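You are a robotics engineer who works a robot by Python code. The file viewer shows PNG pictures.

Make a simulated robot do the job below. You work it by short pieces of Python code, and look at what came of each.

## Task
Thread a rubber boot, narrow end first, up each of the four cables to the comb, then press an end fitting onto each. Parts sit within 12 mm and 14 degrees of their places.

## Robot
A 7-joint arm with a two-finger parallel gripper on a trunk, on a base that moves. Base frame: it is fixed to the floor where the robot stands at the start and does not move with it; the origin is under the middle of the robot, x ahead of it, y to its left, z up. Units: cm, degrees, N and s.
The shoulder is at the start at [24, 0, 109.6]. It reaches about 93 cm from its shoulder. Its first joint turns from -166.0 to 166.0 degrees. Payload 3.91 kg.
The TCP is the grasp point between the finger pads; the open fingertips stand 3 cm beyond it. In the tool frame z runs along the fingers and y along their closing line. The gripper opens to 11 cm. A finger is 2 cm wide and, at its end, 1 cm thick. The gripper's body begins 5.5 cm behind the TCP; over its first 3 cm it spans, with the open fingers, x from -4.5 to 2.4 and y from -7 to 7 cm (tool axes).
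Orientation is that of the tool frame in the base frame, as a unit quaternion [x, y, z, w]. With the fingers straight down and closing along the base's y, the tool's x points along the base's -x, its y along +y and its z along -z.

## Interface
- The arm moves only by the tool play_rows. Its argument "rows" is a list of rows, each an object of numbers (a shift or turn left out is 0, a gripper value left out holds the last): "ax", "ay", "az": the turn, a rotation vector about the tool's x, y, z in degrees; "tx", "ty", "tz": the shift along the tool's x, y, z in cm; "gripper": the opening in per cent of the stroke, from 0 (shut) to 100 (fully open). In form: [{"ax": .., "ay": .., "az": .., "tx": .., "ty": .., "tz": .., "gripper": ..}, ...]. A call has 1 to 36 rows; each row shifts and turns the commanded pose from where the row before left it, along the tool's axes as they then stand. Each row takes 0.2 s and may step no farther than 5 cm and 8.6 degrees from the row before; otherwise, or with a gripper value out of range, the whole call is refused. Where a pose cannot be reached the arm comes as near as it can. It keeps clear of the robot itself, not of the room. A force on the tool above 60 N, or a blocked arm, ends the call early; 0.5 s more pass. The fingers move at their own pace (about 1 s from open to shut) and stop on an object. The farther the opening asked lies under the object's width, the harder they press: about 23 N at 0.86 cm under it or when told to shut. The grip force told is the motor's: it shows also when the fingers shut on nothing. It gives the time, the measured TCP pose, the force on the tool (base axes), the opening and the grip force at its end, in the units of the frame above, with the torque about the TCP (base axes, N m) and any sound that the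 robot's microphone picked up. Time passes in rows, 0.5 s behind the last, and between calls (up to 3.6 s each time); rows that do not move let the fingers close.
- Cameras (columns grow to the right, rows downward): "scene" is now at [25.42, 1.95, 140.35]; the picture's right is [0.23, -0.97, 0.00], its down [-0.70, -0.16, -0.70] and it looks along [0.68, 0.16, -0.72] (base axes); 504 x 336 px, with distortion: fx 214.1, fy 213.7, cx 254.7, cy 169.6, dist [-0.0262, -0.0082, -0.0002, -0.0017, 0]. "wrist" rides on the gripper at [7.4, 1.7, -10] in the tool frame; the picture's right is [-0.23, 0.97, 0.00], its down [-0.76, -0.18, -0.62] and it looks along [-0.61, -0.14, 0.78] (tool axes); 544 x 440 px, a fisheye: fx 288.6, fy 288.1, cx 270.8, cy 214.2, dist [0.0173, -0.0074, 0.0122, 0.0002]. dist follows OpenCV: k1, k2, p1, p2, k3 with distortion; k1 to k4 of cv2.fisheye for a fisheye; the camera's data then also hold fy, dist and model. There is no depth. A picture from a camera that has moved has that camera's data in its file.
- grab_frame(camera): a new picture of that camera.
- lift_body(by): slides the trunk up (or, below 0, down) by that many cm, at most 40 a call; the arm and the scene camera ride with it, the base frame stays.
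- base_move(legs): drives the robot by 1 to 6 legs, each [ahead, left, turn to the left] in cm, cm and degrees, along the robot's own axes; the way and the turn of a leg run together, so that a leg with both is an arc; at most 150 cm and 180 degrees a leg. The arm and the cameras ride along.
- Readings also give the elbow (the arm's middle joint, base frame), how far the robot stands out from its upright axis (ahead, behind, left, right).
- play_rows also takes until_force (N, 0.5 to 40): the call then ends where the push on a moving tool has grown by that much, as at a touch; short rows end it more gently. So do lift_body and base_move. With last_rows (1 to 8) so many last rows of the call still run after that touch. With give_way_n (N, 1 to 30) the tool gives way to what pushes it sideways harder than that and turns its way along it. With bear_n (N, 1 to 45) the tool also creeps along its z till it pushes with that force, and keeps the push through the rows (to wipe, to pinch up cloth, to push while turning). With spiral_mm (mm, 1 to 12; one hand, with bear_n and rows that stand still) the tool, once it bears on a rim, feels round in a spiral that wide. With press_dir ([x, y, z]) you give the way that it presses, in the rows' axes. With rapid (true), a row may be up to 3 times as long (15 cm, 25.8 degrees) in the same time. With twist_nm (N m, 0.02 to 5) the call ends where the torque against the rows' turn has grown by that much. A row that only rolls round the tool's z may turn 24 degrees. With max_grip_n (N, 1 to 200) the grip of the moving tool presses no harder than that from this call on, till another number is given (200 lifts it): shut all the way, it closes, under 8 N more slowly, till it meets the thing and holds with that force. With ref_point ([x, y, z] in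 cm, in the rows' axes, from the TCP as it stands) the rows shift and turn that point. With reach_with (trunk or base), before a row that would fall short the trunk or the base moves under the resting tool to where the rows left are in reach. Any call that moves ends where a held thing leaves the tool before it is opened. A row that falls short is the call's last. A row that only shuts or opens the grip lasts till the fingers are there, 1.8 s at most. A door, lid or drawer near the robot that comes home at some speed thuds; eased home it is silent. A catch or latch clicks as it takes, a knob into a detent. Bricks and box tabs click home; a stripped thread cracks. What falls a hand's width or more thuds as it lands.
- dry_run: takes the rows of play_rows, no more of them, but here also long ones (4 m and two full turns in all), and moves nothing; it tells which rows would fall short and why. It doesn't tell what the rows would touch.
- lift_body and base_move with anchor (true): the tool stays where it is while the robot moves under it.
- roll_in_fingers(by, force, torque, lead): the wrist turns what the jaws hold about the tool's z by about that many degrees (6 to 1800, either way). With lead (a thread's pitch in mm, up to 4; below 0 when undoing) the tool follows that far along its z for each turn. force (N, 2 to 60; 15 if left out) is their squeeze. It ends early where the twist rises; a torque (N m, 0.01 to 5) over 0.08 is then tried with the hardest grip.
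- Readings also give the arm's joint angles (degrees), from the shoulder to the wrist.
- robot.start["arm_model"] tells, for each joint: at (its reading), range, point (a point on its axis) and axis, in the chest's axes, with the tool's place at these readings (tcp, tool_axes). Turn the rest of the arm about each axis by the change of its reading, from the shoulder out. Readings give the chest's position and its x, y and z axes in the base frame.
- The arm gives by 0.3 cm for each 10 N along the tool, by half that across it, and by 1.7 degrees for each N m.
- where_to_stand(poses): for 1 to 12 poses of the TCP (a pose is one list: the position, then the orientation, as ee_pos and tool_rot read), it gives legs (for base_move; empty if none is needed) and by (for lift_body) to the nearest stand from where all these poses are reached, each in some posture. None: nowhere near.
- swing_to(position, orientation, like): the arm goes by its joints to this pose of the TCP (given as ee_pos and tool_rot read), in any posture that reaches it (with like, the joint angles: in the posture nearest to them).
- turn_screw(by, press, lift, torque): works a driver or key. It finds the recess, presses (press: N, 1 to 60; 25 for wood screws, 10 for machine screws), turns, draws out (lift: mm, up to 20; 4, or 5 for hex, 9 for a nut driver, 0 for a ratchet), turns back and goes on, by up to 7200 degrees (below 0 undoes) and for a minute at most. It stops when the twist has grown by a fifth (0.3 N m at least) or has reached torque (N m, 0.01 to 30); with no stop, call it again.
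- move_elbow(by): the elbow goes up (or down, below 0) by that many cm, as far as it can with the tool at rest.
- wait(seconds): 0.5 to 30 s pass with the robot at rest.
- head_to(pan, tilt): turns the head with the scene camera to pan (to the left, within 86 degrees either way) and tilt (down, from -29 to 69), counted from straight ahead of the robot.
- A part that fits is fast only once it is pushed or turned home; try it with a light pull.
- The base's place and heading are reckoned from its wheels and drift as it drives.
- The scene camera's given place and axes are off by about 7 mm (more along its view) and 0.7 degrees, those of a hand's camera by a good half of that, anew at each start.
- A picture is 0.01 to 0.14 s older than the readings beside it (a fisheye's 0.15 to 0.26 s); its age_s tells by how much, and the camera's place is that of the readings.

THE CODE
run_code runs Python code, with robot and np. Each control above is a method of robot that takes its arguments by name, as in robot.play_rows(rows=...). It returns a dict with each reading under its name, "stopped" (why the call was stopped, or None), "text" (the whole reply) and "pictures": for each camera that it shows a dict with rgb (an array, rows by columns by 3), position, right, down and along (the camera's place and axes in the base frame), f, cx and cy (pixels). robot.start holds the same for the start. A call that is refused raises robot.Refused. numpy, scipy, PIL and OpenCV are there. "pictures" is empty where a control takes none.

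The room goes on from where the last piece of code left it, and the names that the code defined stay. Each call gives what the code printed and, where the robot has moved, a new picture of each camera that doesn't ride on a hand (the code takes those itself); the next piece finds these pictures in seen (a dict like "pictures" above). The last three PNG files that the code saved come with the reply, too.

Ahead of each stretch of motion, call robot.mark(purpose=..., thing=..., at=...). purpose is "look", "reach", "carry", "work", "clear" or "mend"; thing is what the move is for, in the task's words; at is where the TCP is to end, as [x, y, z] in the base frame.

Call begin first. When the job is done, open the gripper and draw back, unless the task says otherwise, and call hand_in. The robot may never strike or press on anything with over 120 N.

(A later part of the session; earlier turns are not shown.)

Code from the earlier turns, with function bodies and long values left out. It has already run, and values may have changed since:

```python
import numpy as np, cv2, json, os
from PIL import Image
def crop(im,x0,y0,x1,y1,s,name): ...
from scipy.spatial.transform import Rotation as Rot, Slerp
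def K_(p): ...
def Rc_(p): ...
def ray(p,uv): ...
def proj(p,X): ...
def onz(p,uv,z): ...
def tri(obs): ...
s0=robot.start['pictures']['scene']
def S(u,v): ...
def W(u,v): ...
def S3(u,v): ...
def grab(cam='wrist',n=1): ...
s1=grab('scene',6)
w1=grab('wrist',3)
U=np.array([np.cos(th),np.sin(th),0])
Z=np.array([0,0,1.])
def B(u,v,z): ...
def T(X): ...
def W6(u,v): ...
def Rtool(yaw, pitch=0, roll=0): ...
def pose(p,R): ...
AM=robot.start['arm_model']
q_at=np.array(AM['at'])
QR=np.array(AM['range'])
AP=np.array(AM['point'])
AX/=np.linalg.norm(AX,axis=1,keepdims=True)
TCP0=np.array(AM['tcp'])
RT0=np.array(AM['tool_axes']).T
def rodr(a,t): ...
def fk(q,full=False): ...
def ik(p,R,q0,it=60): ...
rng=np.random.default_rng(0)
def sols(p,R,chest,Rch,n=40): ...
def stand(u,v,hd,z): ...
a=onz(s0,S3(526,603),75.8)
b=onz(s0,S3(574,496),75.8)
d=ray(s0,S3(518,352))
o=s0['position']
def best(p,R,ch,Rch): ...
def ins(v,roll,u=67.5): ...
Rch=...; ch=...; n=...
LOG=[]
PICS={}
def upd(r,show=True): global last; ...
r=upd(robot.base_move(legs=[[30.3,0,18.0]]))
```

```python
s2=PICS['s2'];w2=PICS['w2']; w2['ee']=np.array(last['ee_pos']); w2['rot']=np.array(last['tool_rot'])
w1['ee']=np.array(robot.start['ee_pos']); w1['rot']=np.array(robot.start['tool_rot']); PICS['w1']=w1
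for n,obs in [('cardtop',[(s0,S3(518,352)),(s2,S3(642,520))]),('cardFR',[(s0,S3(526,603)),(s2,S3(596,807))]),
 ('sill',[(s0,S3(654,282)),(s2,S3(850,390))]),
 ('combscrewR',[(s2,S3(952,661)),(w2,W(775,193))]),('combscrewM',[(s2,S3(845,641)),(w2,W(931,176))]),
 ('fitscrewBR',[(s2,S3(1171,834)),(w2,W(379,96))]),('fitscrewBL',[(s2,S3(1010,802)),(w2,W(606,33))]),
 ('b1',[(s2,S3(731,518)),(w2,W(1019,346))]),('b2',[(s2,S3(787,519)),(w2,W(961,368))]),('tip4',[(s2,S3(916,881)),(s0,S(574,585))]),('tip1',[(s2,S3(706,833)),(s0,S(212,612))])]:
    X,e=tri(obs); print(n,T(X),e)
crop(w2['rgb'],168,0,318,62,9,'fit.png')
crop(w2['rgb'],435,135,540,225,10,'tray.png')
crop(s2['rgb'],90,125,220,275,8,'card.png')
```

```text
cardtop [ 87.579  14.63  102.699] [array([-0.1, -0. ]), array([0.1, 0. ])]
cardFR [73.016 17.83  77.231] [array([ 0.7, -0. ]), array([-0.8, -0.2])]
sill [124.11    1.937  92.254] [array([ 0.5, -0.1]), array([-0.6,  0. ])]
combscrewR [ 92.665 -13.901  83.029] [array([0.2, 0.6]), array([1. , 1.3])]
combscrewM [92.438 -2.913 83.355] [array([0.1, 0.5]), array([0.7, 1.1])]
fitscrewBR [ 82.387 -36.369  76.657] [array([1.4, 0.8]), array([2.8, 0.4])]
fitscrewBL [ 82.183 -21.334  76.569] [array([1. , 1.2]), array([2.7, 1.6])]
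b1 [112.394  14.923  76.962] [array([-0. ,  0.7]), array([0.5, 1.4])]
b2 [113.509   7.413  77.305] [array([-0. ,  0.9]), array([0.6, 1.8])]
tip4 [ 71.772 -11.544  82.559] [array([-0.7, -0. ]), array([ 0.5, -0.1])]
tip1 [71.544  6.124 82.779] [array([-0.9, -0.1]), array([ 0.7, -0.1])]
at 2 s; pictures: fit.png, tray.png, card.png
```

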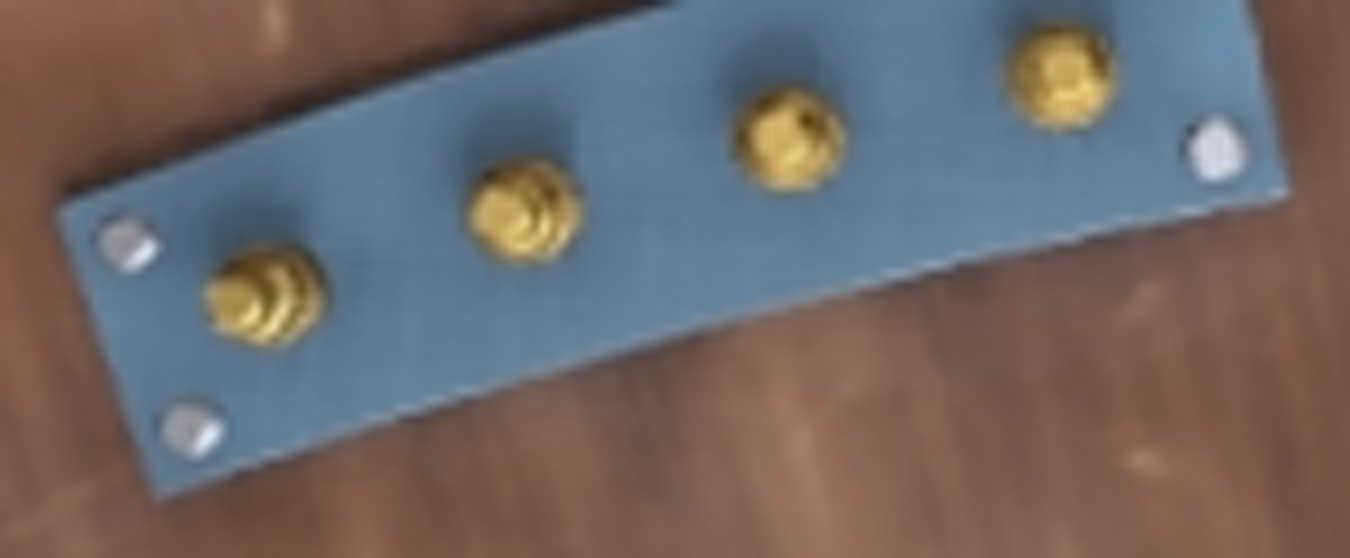

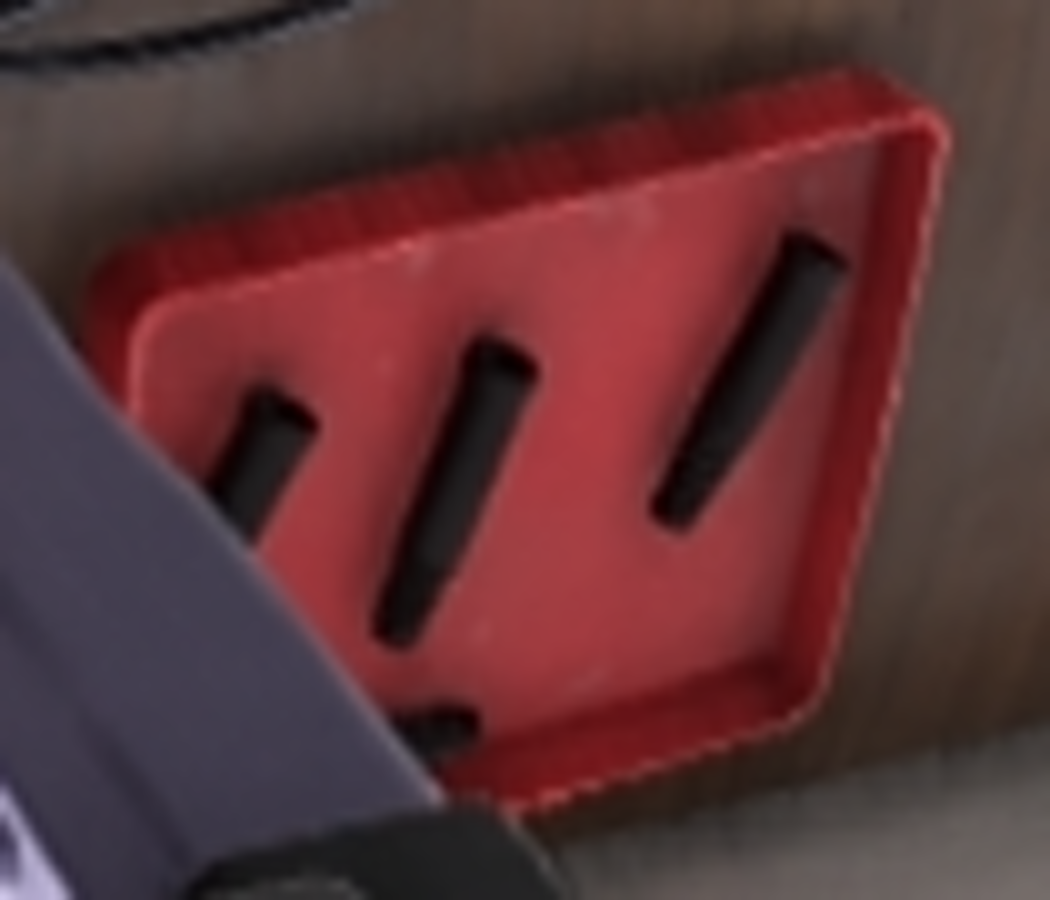

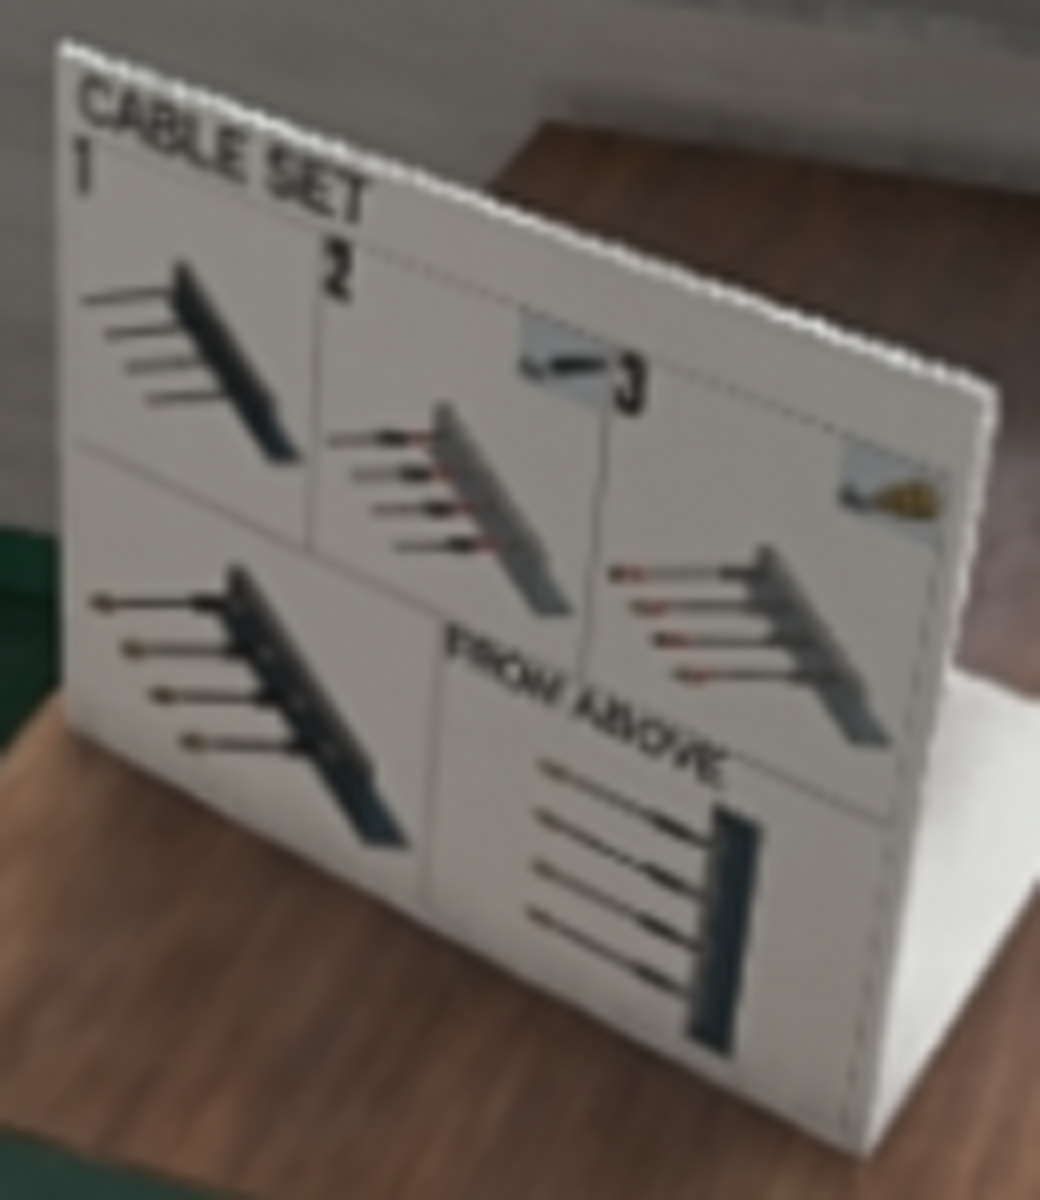

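```python
def gam(im,g=0.6): return (255*(im.astype(np.float32)/255)**g).astype(np.uint8)
crop(gam(s2['rgb']),30,70,340,200,5,'a.png'); crop(gam(s1['rgb']),70,60,380,150,5,'b.png'); crop(gam(w2['rgb']),440,130,544,350,5,'c.png')
def onu(p,uv,u):
    d=ray(p,uv);o=np.array(p['position']); return T(o+d*(u-o@U)/(d@U))
for n,obs in [('mull1',[(s0,S3(300,297)),(s2,S3(466,334))]),('mull2',[(s0,S3(654,281)),(s2,S3(851,389))])]:
    X,e=tri(obs); print(n,T(X),e)
for uv in [S3(475,421),S3(900,483),S3(1480,578)]: print(T(onz(s2,uv,75.8)))
for uv in [W(20,585),W(140,578),W(1080,412)]: print(T(onz(w2,uv,75.8)))
```

```text
mull1 [128.383  59.844  90.623] [array([0.7, 0.4]), array([-0.6, -0.5])]
mull2 [124.036   1.865  92.467] [array([ 0.6, -0.1]), array([-0.7,  0. ])]
[125.616  61.666  75.8  ]
[126.215  -6.953  75.8  ]
[125.408 -85.384  75.8  ]
[ 125.811 -132.525   75.8  ]
[125.821 -95.508  75.8  ]
[124.574  30.346  75.8  ]
at 2 s; pictures: a.png, b.png, c.png
```

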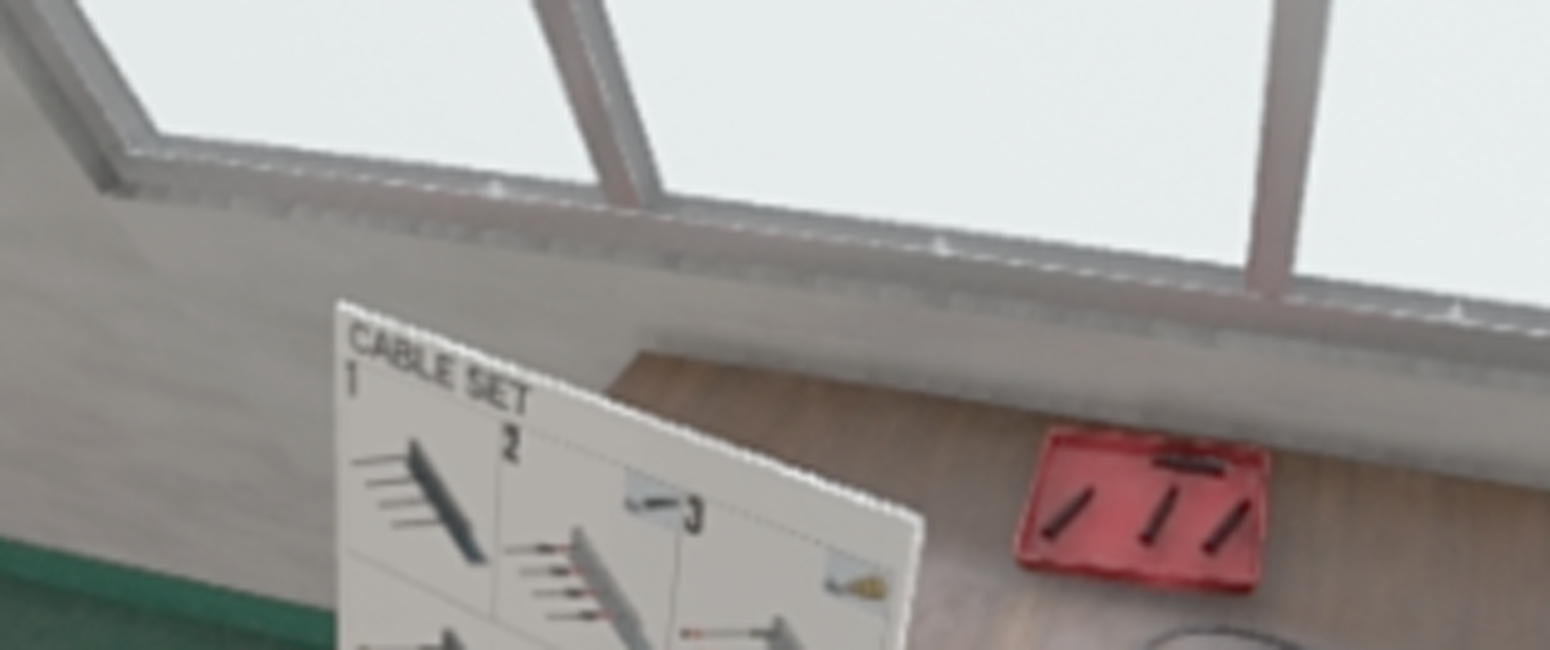

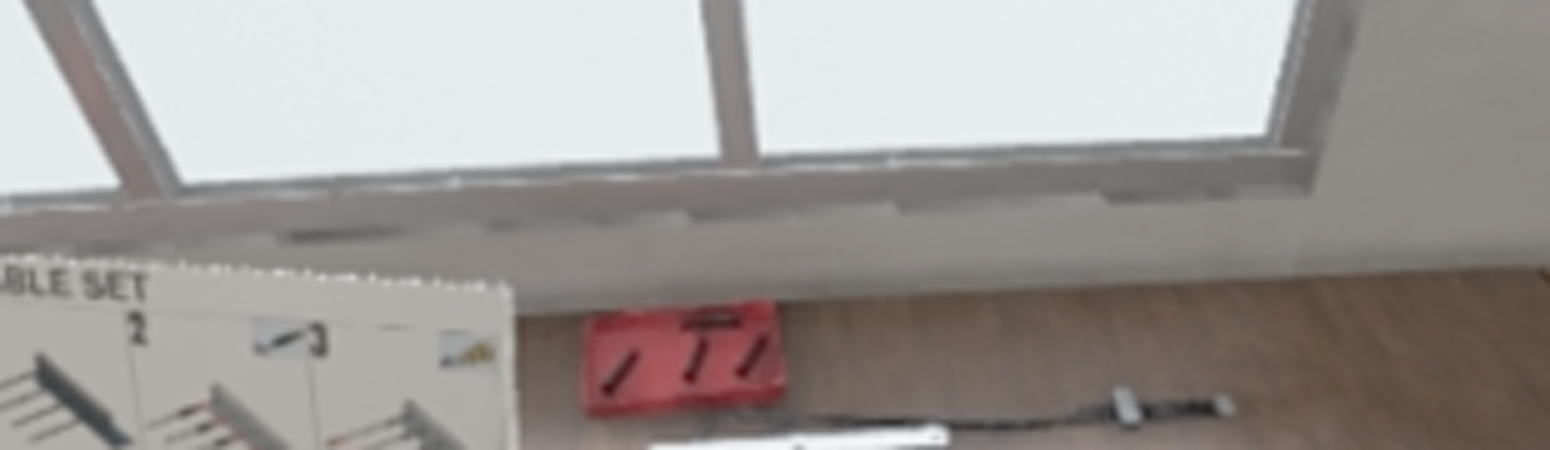

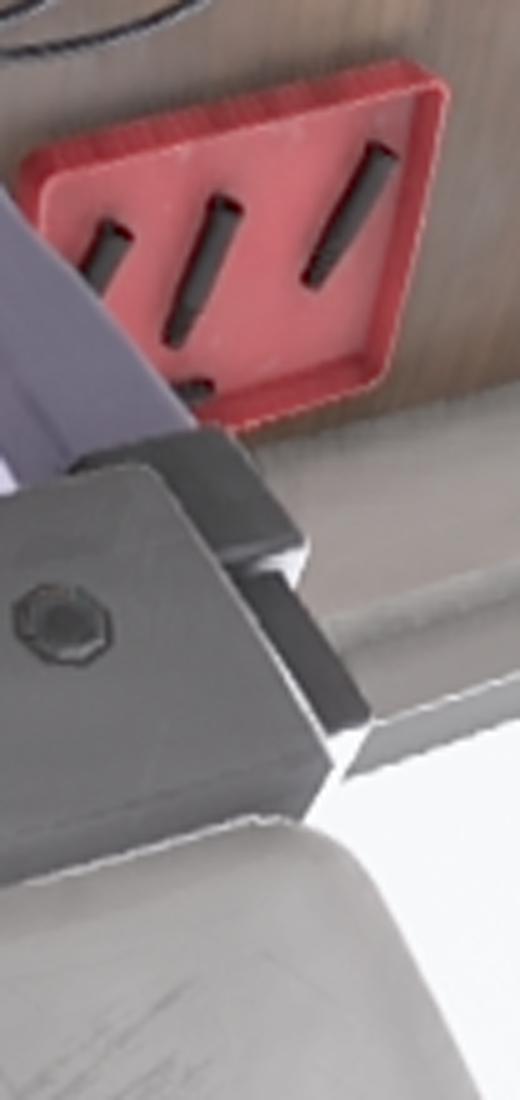

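```python
def uz_int(o):
    A=[];b=[]
    for p,uv in o:
        d=T(ray(p,uv));c=T(p['position']); n=np.array([d[2],-d[0]]);n/=np.linalg.norm(n);A.append(n);b.append(n@c[[0,2]])
    return np.linalg.lstsq(np.array(A),np.array(b),rcond=None)[0]
print('frame edge',uz_int([(w2,(528.6,269.2)),(s2,(285.6,129.6)),(s1,(70+760/5,60+168/5))]))
def chest(): return np.array(last['chest position']),np.array(last['chest axes']).T
def cur(): return np.array(last['ee_pos']),Rot.from_quat(last['tool_rot']).as_matrix()
def ikw(p,R,q0=None):
    ch,Rch=chest(); return ik(Rch.T@(p-ch),Rch.T@R,last['joint angles'] if q0 is None else q0)
def simswing(q1,n=10):
    ch,Rch=chest(); q0=np.array(last['joint angles'])
    for s in np.linspace(0,1,n+1):
        p,R,pts,_=fk(q0+s*(q1-q0),True); p=ch+Rch@p;R=Rch@R
        print(round(s,2),'tcp',T(p).round(),'z',T(R[:,2]).round(2),'cam',T(p+R@[7.4,1.7,-10]).round(),'wrist',T(ch+Rch@pts[5]).round(),'elb',T(ch+Rch@pts[3]).round())
p1=B(105,-1,97);R1=Rtool(-20)
q1,ok=ikw(p1,R1,[50,105,-100,85,-85,85,30]); print(q1,ok); simswing(q1)
q1b,ok=ikw(p1,R1,[50,105,-100,85,95,-85,-150]); print(q1b,ok)
ch,Rch=stand(12,-4.5,0,109.6)
for n,(p,R) in [('c1r20',ins(6.5,20)),('c1r20e',ins(6.5,20,88)),('c2r0',ins(.5,0)),('c4',ins(-11.5,0)),('c4e',ins(-11.5,0,88))]:
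    q,ok=ik(Rch.T@(p-ch),Rch.T@R,q1); print(n,q.round(),ok)
```

```text
frame edge [125.985  90.925]
[ 45.871 106.603 -92.707  99.236 -73.997  84.794  72.128] True
0.0 tcp [ 89. -27. 106.] z [-0.  0. -1.] cam [ 81. -26. 116.] wrist [ 89. -27. 126.] elb [ 55. -39. 121.]
0.1 tcp [ 99. -28. 107.] z [ 0.39 -0.13 -0.91] cam [ 89. -25. 113.] wrist [ 91. -25. 125.] elb [ 58. -39. 121.]
0.2 tcp [108. -27. 111.] z [ 0.73 -0.16 -0.67] cam [ 96. -25. 112.] wrist [ 93. -23. 125.] elb [ 61. -39. 121.]
0.3 tcp [115. -22. 116.] z [ 0.93 -0.03 -0.36] cam [103. -22. 113.] wrist [ 96. -21. 124.] elb [ 64. -38. 121.]
0.4 tcp [117. -14. 121.] z [ 0.97  0.23 -0.1 ] cam [107. -19. 115.] wrist [ 97. -19. 123.] elb [ 66. -37. 121.]
0.5 tcp [116.  -5. 122.] z [0.84 0.54 0.01] cam [110. -13. 115.] wrist [ 99. -16. 122.] elb [ 69. -36. 120.]
0.6 tcp [113.   3. 120.] z [ 0.6   0.8  -0.07] cam [111.  -8. 115.] wrist [101. -13. 121.] elb [ 71. -35. 120.]
0.7 tcp [109.   8. 114.] z [ 0.33  0.89 -0.32] cam [111.  -5. 112.] wrist [102. -11. 120.] elb [ 74. -33. 120.]
0.8 tcp [106.   8. 106.] z [ 0.11  0.77 -0.63] cam [110.  -3. 109.] wrist [103.  -7. 119.] elb [ 76. -31. 120.]
0.9 tcp [104.   5. 100.] z [-0.    0.44 -0.9 ] cam [110.  -4. 107.] wrist [104.  -4. 118.] elb [ 78. -29. 120.]
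1.0 tcp [105.  -1.  97.] z [ 0. -0. -1.] cam [111.  -5. 107.] wrist [105.  -1. 117.] elb [ 80. -27. 120.]
[  45.873  106.612  -92.698   99.256  106.011  -84.792 -107.854] True
c1r20 [  62.   92. -102.  138.  -92.   61.   74.] True
c1r20e [ 45.  88. -97.  98. -80.  68.  50.] True
c2r0 [  58.  102. -103.  138.  -92.   72.   79.] True
c4 [  79.  101. -103.  137.  -92.   73.   58.] True
c4e [  55.   96. -102.   97.  -86.   78.   41.] True
at 2 s; pictures: none, as the robot has not moved
```

```python
def snap(name,n=4):
    p=grab('wrist',n); p['ee']=np.array(last['ee_pos']); p['rot']=np.array(last['tool_rot']); p['base']=tuple(last['robot x, y, heading']); p['q']=np.array(last['joint angles']); p['w']=last['width']; PICS[name]=p; return p
try:
    r=upd(robot.swing_to(position=[float(a) for a in p1],orientation=[float(a) for a in Rot.from_matrix(R1).as_quat()],like=[float(a) for a in q1]))
    w3=snap('w3'); crop(w3['rgb'],0,0,544,440,2,'wrist.png')
except robot.Refused as e: print('refused',e)
```

```text
t 8.7 uvz [105.09  -1.03  96.89] x [ 0.94  -0.342 -0.   ] z [ 0.001  0.004 -1.   ] F [-1.  -0.3  0.7] w 11.01 g 0.1 
   q [46.0, 106.8, -92.8, 99.2, -73.6, 84.5, 71.8] elb [ 80. -28. 120.] stop None
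at 9 s; pictures: scene, wrist.png
```

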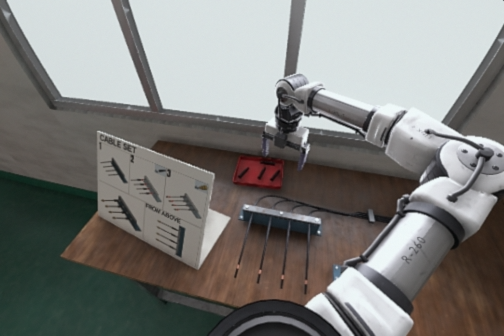

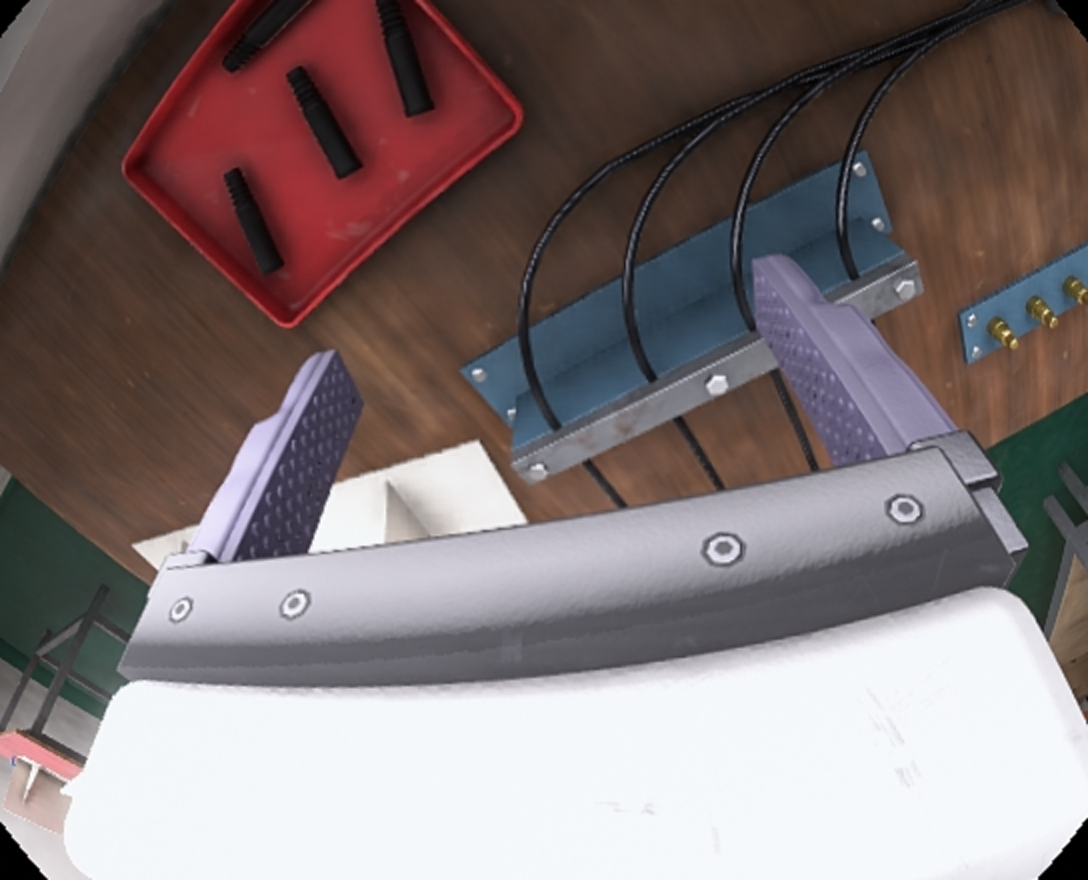

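```python
def zoom(p,c,h,s,g=0.7,pts=None,grid=10,hy=None):
    im=p['f32'] if 'f32' in p else p['rgb'].astype(np.float32); hy=hy or h
    x0,y0=int(round(c[0]))-h,int(round(c[1]))-hy
    M=np.array([[s,0,-x0*s],[0,s,-y0*s]],float)
    o=cv2.warpAffine(im,M,(2*h*s,2*hy*s),flags=cv2.INTER_CUBIC); o=(255*(np.clip(o,0,255)/255)**g).astype(np.uint8).copy()
    for x in range(x0,x0+2*h):
        if x%grid==0: cv2.line(o,((x-x0)*s,0),((x-x0)*s,8),(255,255,0),1); cv2.putText(o,str(x),((x-x0)*s-12,20),0,0.4,(255,255,0),1)
    for y in range(y0,y0+2*hy):
        if y%grid==0: cv2.line(o,(0,(y-y0)*s),(8,(y-y0)*s),(255,255,0),1); cv2.putText(o,str(y),(10,(y-y0)*s+4),0,0.4,(255,255,0),1)
    if pts is not None:
        for q in np.array(pts).reshape(-1,2):
            if np.all(np.abs(q)<3000): cv2.circle(o,(int(round((q[0]-x0)*s)),int(round((q[1]-y0)*s))),1,(0,255,0),-1)
    return o
def save(name,ims,cols=None):
    if not isinstance(ims,list): ims=[ims]
    cols=cols or len(ims); H=max(i.shape[0] for i in ims)+4;Wd=max(i.shape[1] for i in ims)+4
    o=np.zeros((H*((len(ims)+cols-1)//cols),Wd*cols,3),np.uint8)
    for k,i in enumerate(ims): o[k//cols*H:k//cols*H+i.shape[0],k%cols*Wd:k%cols*Wd+i.shape[1]]=i
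    Image.fromarray(o).save(name)
def T10(u,v): return (435+(u+.5)/10-.5,135+(v+.5)/10-.5)
for n,a,b in [('cR',W(775,193),W(906,290)),('cM',W(931,176),W(717,384)),('cL',W(1053,168),W(538,471)),('baseR1',W(718,220),W(860,169)),('baseR2',W(712,168),W(879,224)),('baseL1',W(1010,187),W(479,375)),('fitBL',W(606,33),W(972,320)),
   ('b1wide',T10(817,250),W(272,270)),('b1nar',T10(672,522),W(232,171)),('b2wide',T10(503,360),W(350,171)),('b2nar',T10(393,640),W(294,70)),('trayFL',T10(938,118),W(286,324)),('trayFR',T10(143,308),W(521,118)),('trayBL',T10(815,705),W(124,165))]:
    X,e=tri([(w2,a),(w3,b)]); print(n,T(X),e)
save('a.png',zoom(w3,(160,80),105,6,g=0.55,hy=85))
save('b.png',zoom(w3,(510,155),34,14,g=0.8,hy=30))
for p in (w1,w2,w3):
    R=Rot.from_quat(p['rot']).as_matrix(); print(R.T@(p['position']-p['ee']),(R.T@Rc_(p)).T.round(4).tolist())
```

```text
cR [ 92.622 -14.577  83.397] [array([-3.2,  2.5]), array([-2.5,  4.1])]
cM [92.481 -3.435 83.206] [array([-3.2,  1.4]), array([-2. ,  4.1])]
cL [92.284  7.788 83.047] [array([-3.3,  0.5]), array([-1.8,  4. ])]
baseR1 [ 96.467 -16.655  76.525] [array([-2.9,  2.8]), array([-2.5,  4.2])]
baseR2 [ 92.578 -16.706  76.479] [array([-3.3,  3.1]), array([-2.6,  4.4])]
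baseL1 [96.133  9.922 76.194] [array([-2.8,  0.7]), array([-1.7,  3.7])]
fitBL [ 82.238 -22.092  76.584] [array([-3.1,  3. ]), array([-2.1,  3.2])]
b1wide [109.742  15.963  76.211] [array([-2.2,  0.4]), array([-1.5,  3.5])]
b1nar [115.838  13.539  76.273] [array([-2.6,  0.8]), array([-1.9,  4.8])]
b2wide [111.092   7.85   76.322] [array([-2.7,  1.1]), array([-2. ,  4.9])]
b2nar [117.484   6.612  76.345] [array([-2.4,  1.4]), array([-1.7,  5.1])]
trayFL [106.564  17.531  77.041] [array([-2.8,  0.4]), array([-1.9,  4.2])]
trayFR [108.021  -1.436  77.381] [array([-3.,  2.]), array([-2.4,  5.8])]
trayBL [121.293  18.915  76.863] [array([-3.3,  0.8]), array([-2.3,  6.1])]
[ 7.41   1.81  -9.955] [[-0.2275, 0.9738, -0.0004], [-0.7596, -0.1777, -0.6256], [-0.6092, -0.1421, 0.7802]]
[ 7.473  1.682 -9.979] [[-0.226, 0.9741, 0.0023], [-0.7624, -0.1755, -0.6229], [-0.6064, -0.1425, 0.7823]]
[  7.189   1.763 -10.198] [[-0.2266, 0.974, -0.0005], [-0.7605, -0.1773, -0.6247], [-0.6085, -0.1412, 0.7809]]
at 9 s; pictures: a.png, b.png
```

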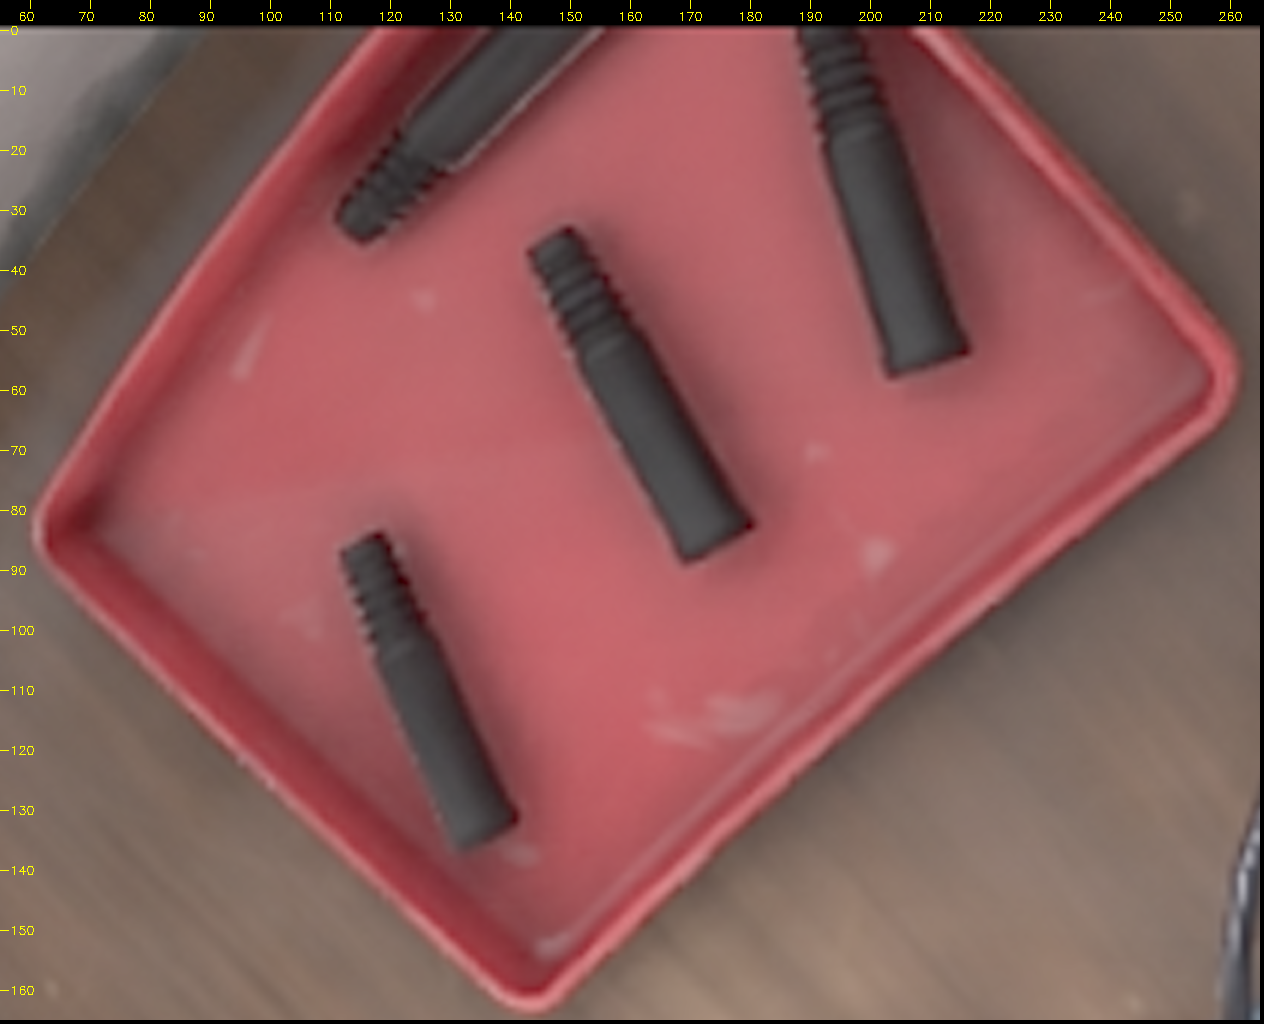

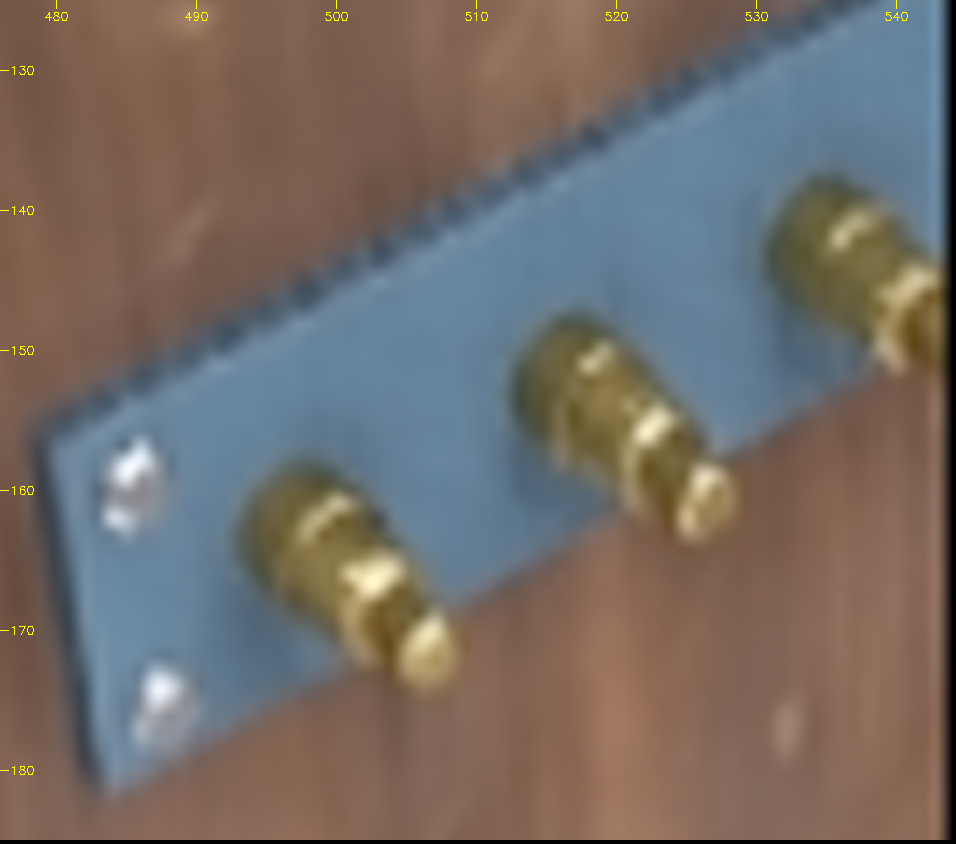

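```python
g=robot.grab_frame(camera='wrist'); print({k:v for k,v in g.items() if k!='pictures'}); print({k:v for k,v in g['pictures']['wrist'].items() if k!='rgb'})
print(w3['position'])
def mkrows(way,step=3.0,astep=7.0,start=None,grip=None,ease=True):
    # way: list of (p,R); smooth timing along the polyline
    p0,R0=start if start is not None else cur()
    P=[p0]+[np.array(w[0],float) for w in way]; Rs=Rot.from_matrix([R0]+[w[1] for w in way])
    L=[max(np.linalg.norm(P[i+1]-P[i])/step,np.degrees((Rs[i].inv()*Rs[i+1]).magnitude())/astep,1e-3) for i in range(len(way))]
    s=np.r_[0,np.cumsum(L)]; n=int(np.ceil(s[-1]-1e-6))
    wgt=np.ones(max(n,1))
    if ease and n>=2: wgt=np.r_[0.5,np.ones(n-1),0.6,0.25]
    t=np.minimum(np.cumsum(wgt)/wgt.sum()*s[-1],s[-1]); sl=Slerp(s,Rs); P=np.array(P)
    rows=[];pp,RR=p0,R0
    for ti in t:
        p=np.array([np.interp(ti,s,P[:,k]) for k in range(3)]);R=sl(ti).as_matrix()
        d=RR.T@(p-pp);a=np.degrees(Rot.from_matrix(RR.T@R).as_rotvec())
        row=dict(zip(['tx','ty','tz','ax','ay','az'],[round(float(x),4) for x in np.r_[d,a]]))
        if grip is not None: row['gripper']=float(grip)
        rows.append(row);pp,RR=p,R
    return rows
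rows=mkrows([(B(112.8,7.5,86),Rtool(-11))],grip=30)
d=robot.dry_run(rows=rows); print({k:v for k,v in d.items() if k!='pictures'})
```

```text
{'stopped': None, 'text': 'taken', 'taken': ''}
{'position': array([107.13,  30.38, 107.08]), 'right': array([-0.252, -0.968, -0.003]), 'down': array([-0.756,  0.195,  0.625]), 'along': array([-0.605,  0.16 , -0.78 ]), 'f': 288.6, 'cx': 270.8, 'cy': 214.2, 'fy': 288.1, 'dist': array([ 0.017, -0.007,  0.012,  0.   ]), 'model': 'fisheye', 'age_s': 0.186}
[107.13  30.38 107.08]
{'stopped': None, 'text': 'every row is in reach', 'every row is in reach': ''}
at 9 s; pictures: scene
```

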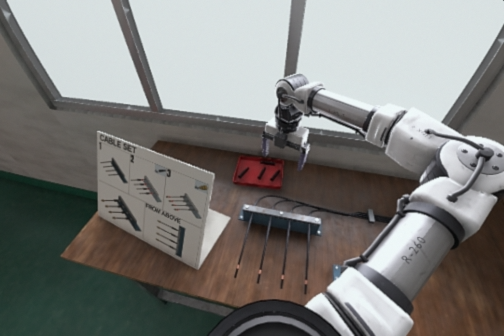

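```python
CMD=[p1.copy(),R1.copy()]
def go(way,grip=None,step=3.0,astep=7.0,ease=True,show=True,**kw):
    rows=mkrows(way,step,astep,start=tuple(CMD),grip=grip,ease=ease)
    assert len(rows)<=36,len(rows)
    d=robot.dry_run(rows=rows)
    if 'every row is in reach' not in d['text']: raise RuntimeError(d['text'])
    r=upd(robot.play_rows(rows=rows,**kw),show)
    CMD[0],CMD[1]=np.array(way[-1][0],float),way[-1][1]
    p,R=cur()
    if show: print('   err',T(p-CMD[0]).round(2),T(np.degrees(Rot.from_matrix(R@CMD[1].T).as_rotvec())).round(2))
    if r['stopped']: CMD[0],CMD[1]=p,R
    return r
def mark(purpose,thing,p): robot.mark(purpose=purpose,thing=thing,at=[round(float(a),2) for a in p])
mark('reach','rubber boot',B(113.6,7.4,79))
r=go([(B(110.5,5,92),Rtool(-14)),(B(113.4,7.3,85.5),Rtool(-11))],grip=30)
w4=snap('w4'); crop(gam(w4['rgb'],0.8),0,0,544,440,2,'wrist.png')
def camintool(p):
    R=Rot.from_quat(p['rot']).as_matrix(); print('meas',R.T@(p['position']-p['ee']),(R.T@Rc_(p)).T.round(4).tolist()); R=CMD[1]; print('cmd ',R.T@(p['position']-CMD[0]),(R.T@Rc_(p)).T.round(4).tolist())
camintool(w4); print(r['pictures'].keys())
```

```text
t 10.7 uvz [113.43   7.24  85.56] x [ 0.98  -0.197 -0.002] z [-0.001  0.002 -1.   ] F [-0.3  0.9  0.7] w 3.28 g 0.0 
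   q [25.6, 95.5, -102.5, 76.3, -81.4, 79.2, 60.4] elb [ 88. -17. 112.] stop None
    ["joints allow a turn about the tool's z of: [110.0, -230.0]"]
   err [ 0.03 -0.06  0.06] [ 0.14  0.08 -0.39]
meas [  7.221   1.799 -10.177] [[-0.2245, 0.9745, -0.0009], [-0.7621, -0.1761, -0.623], [-0.6073, -0.1392, 0.7822]]
cmd  [  7.268   1.92  -10.22 ] [[-0.2311, 0.9729, 0.0008], [-0.7597, -0.18, -0.6248], [-0.6078, -0.145, 0.7808]]
dict_keys([])
at 11 s; pictures: scene, wrist.png
```

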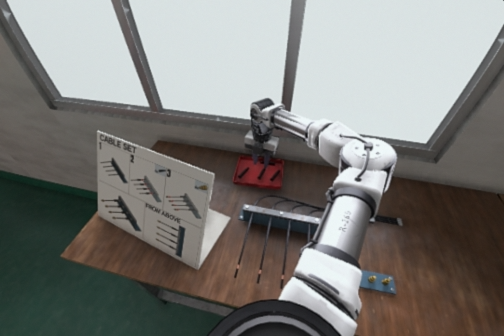

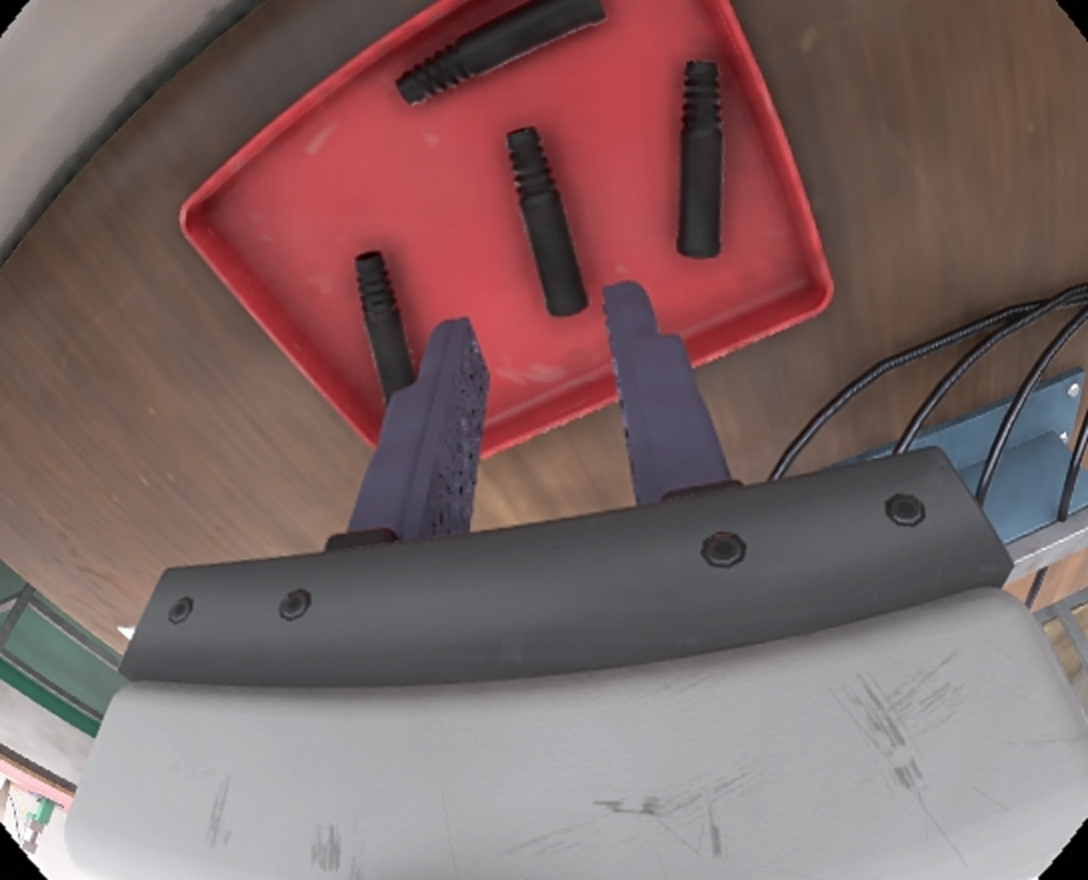

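```python
Rct0=Rc_(dict(right=np.array([-0.2262,0.9741,0]),down=np.array([-0.7611,-0.1767,-0.6241]),along=np.array([-0.6079,-0.1412,0.7814]))); tct0=np.array([7.4,1.72,-10.])
def toolcam(Rct,tct):
    p={k:w4[k] for k in ['f','fy','cx','cy','dist','model']}; p.update(position=tct,right=Rct[:,0],down=Rct[:,1],along=Rct[:,2]); return p
tc=toolcam(Rct0,tct0)
def fpts(w): return np.array([[x,s*w/2,z] for s in (-1,1) for x in (1,-1) for z in (3,2,1,0,-1,-2)]+[[1,s*(w/2+1),3] for s in (-1,1)])
save('a.png',[zoom(w2,(160,200),35,8,pts=proj(tc,fpts(11.01))),zoom(w2,(395,155),35,8,pts=proj(tc,fpts(11.01))),zoom(w4,(225,185),35,8,pts=proj(tc,fpts(3.28))),zoom(w4,(315,168),35,8,pts=proj(tc,fpts(3.28)))],2)
save('b.png',zoom(w4,(270,85),105,6,g=0.55,hy=87))
```

```text
at 11 s; pictures: a.png, b.png
```

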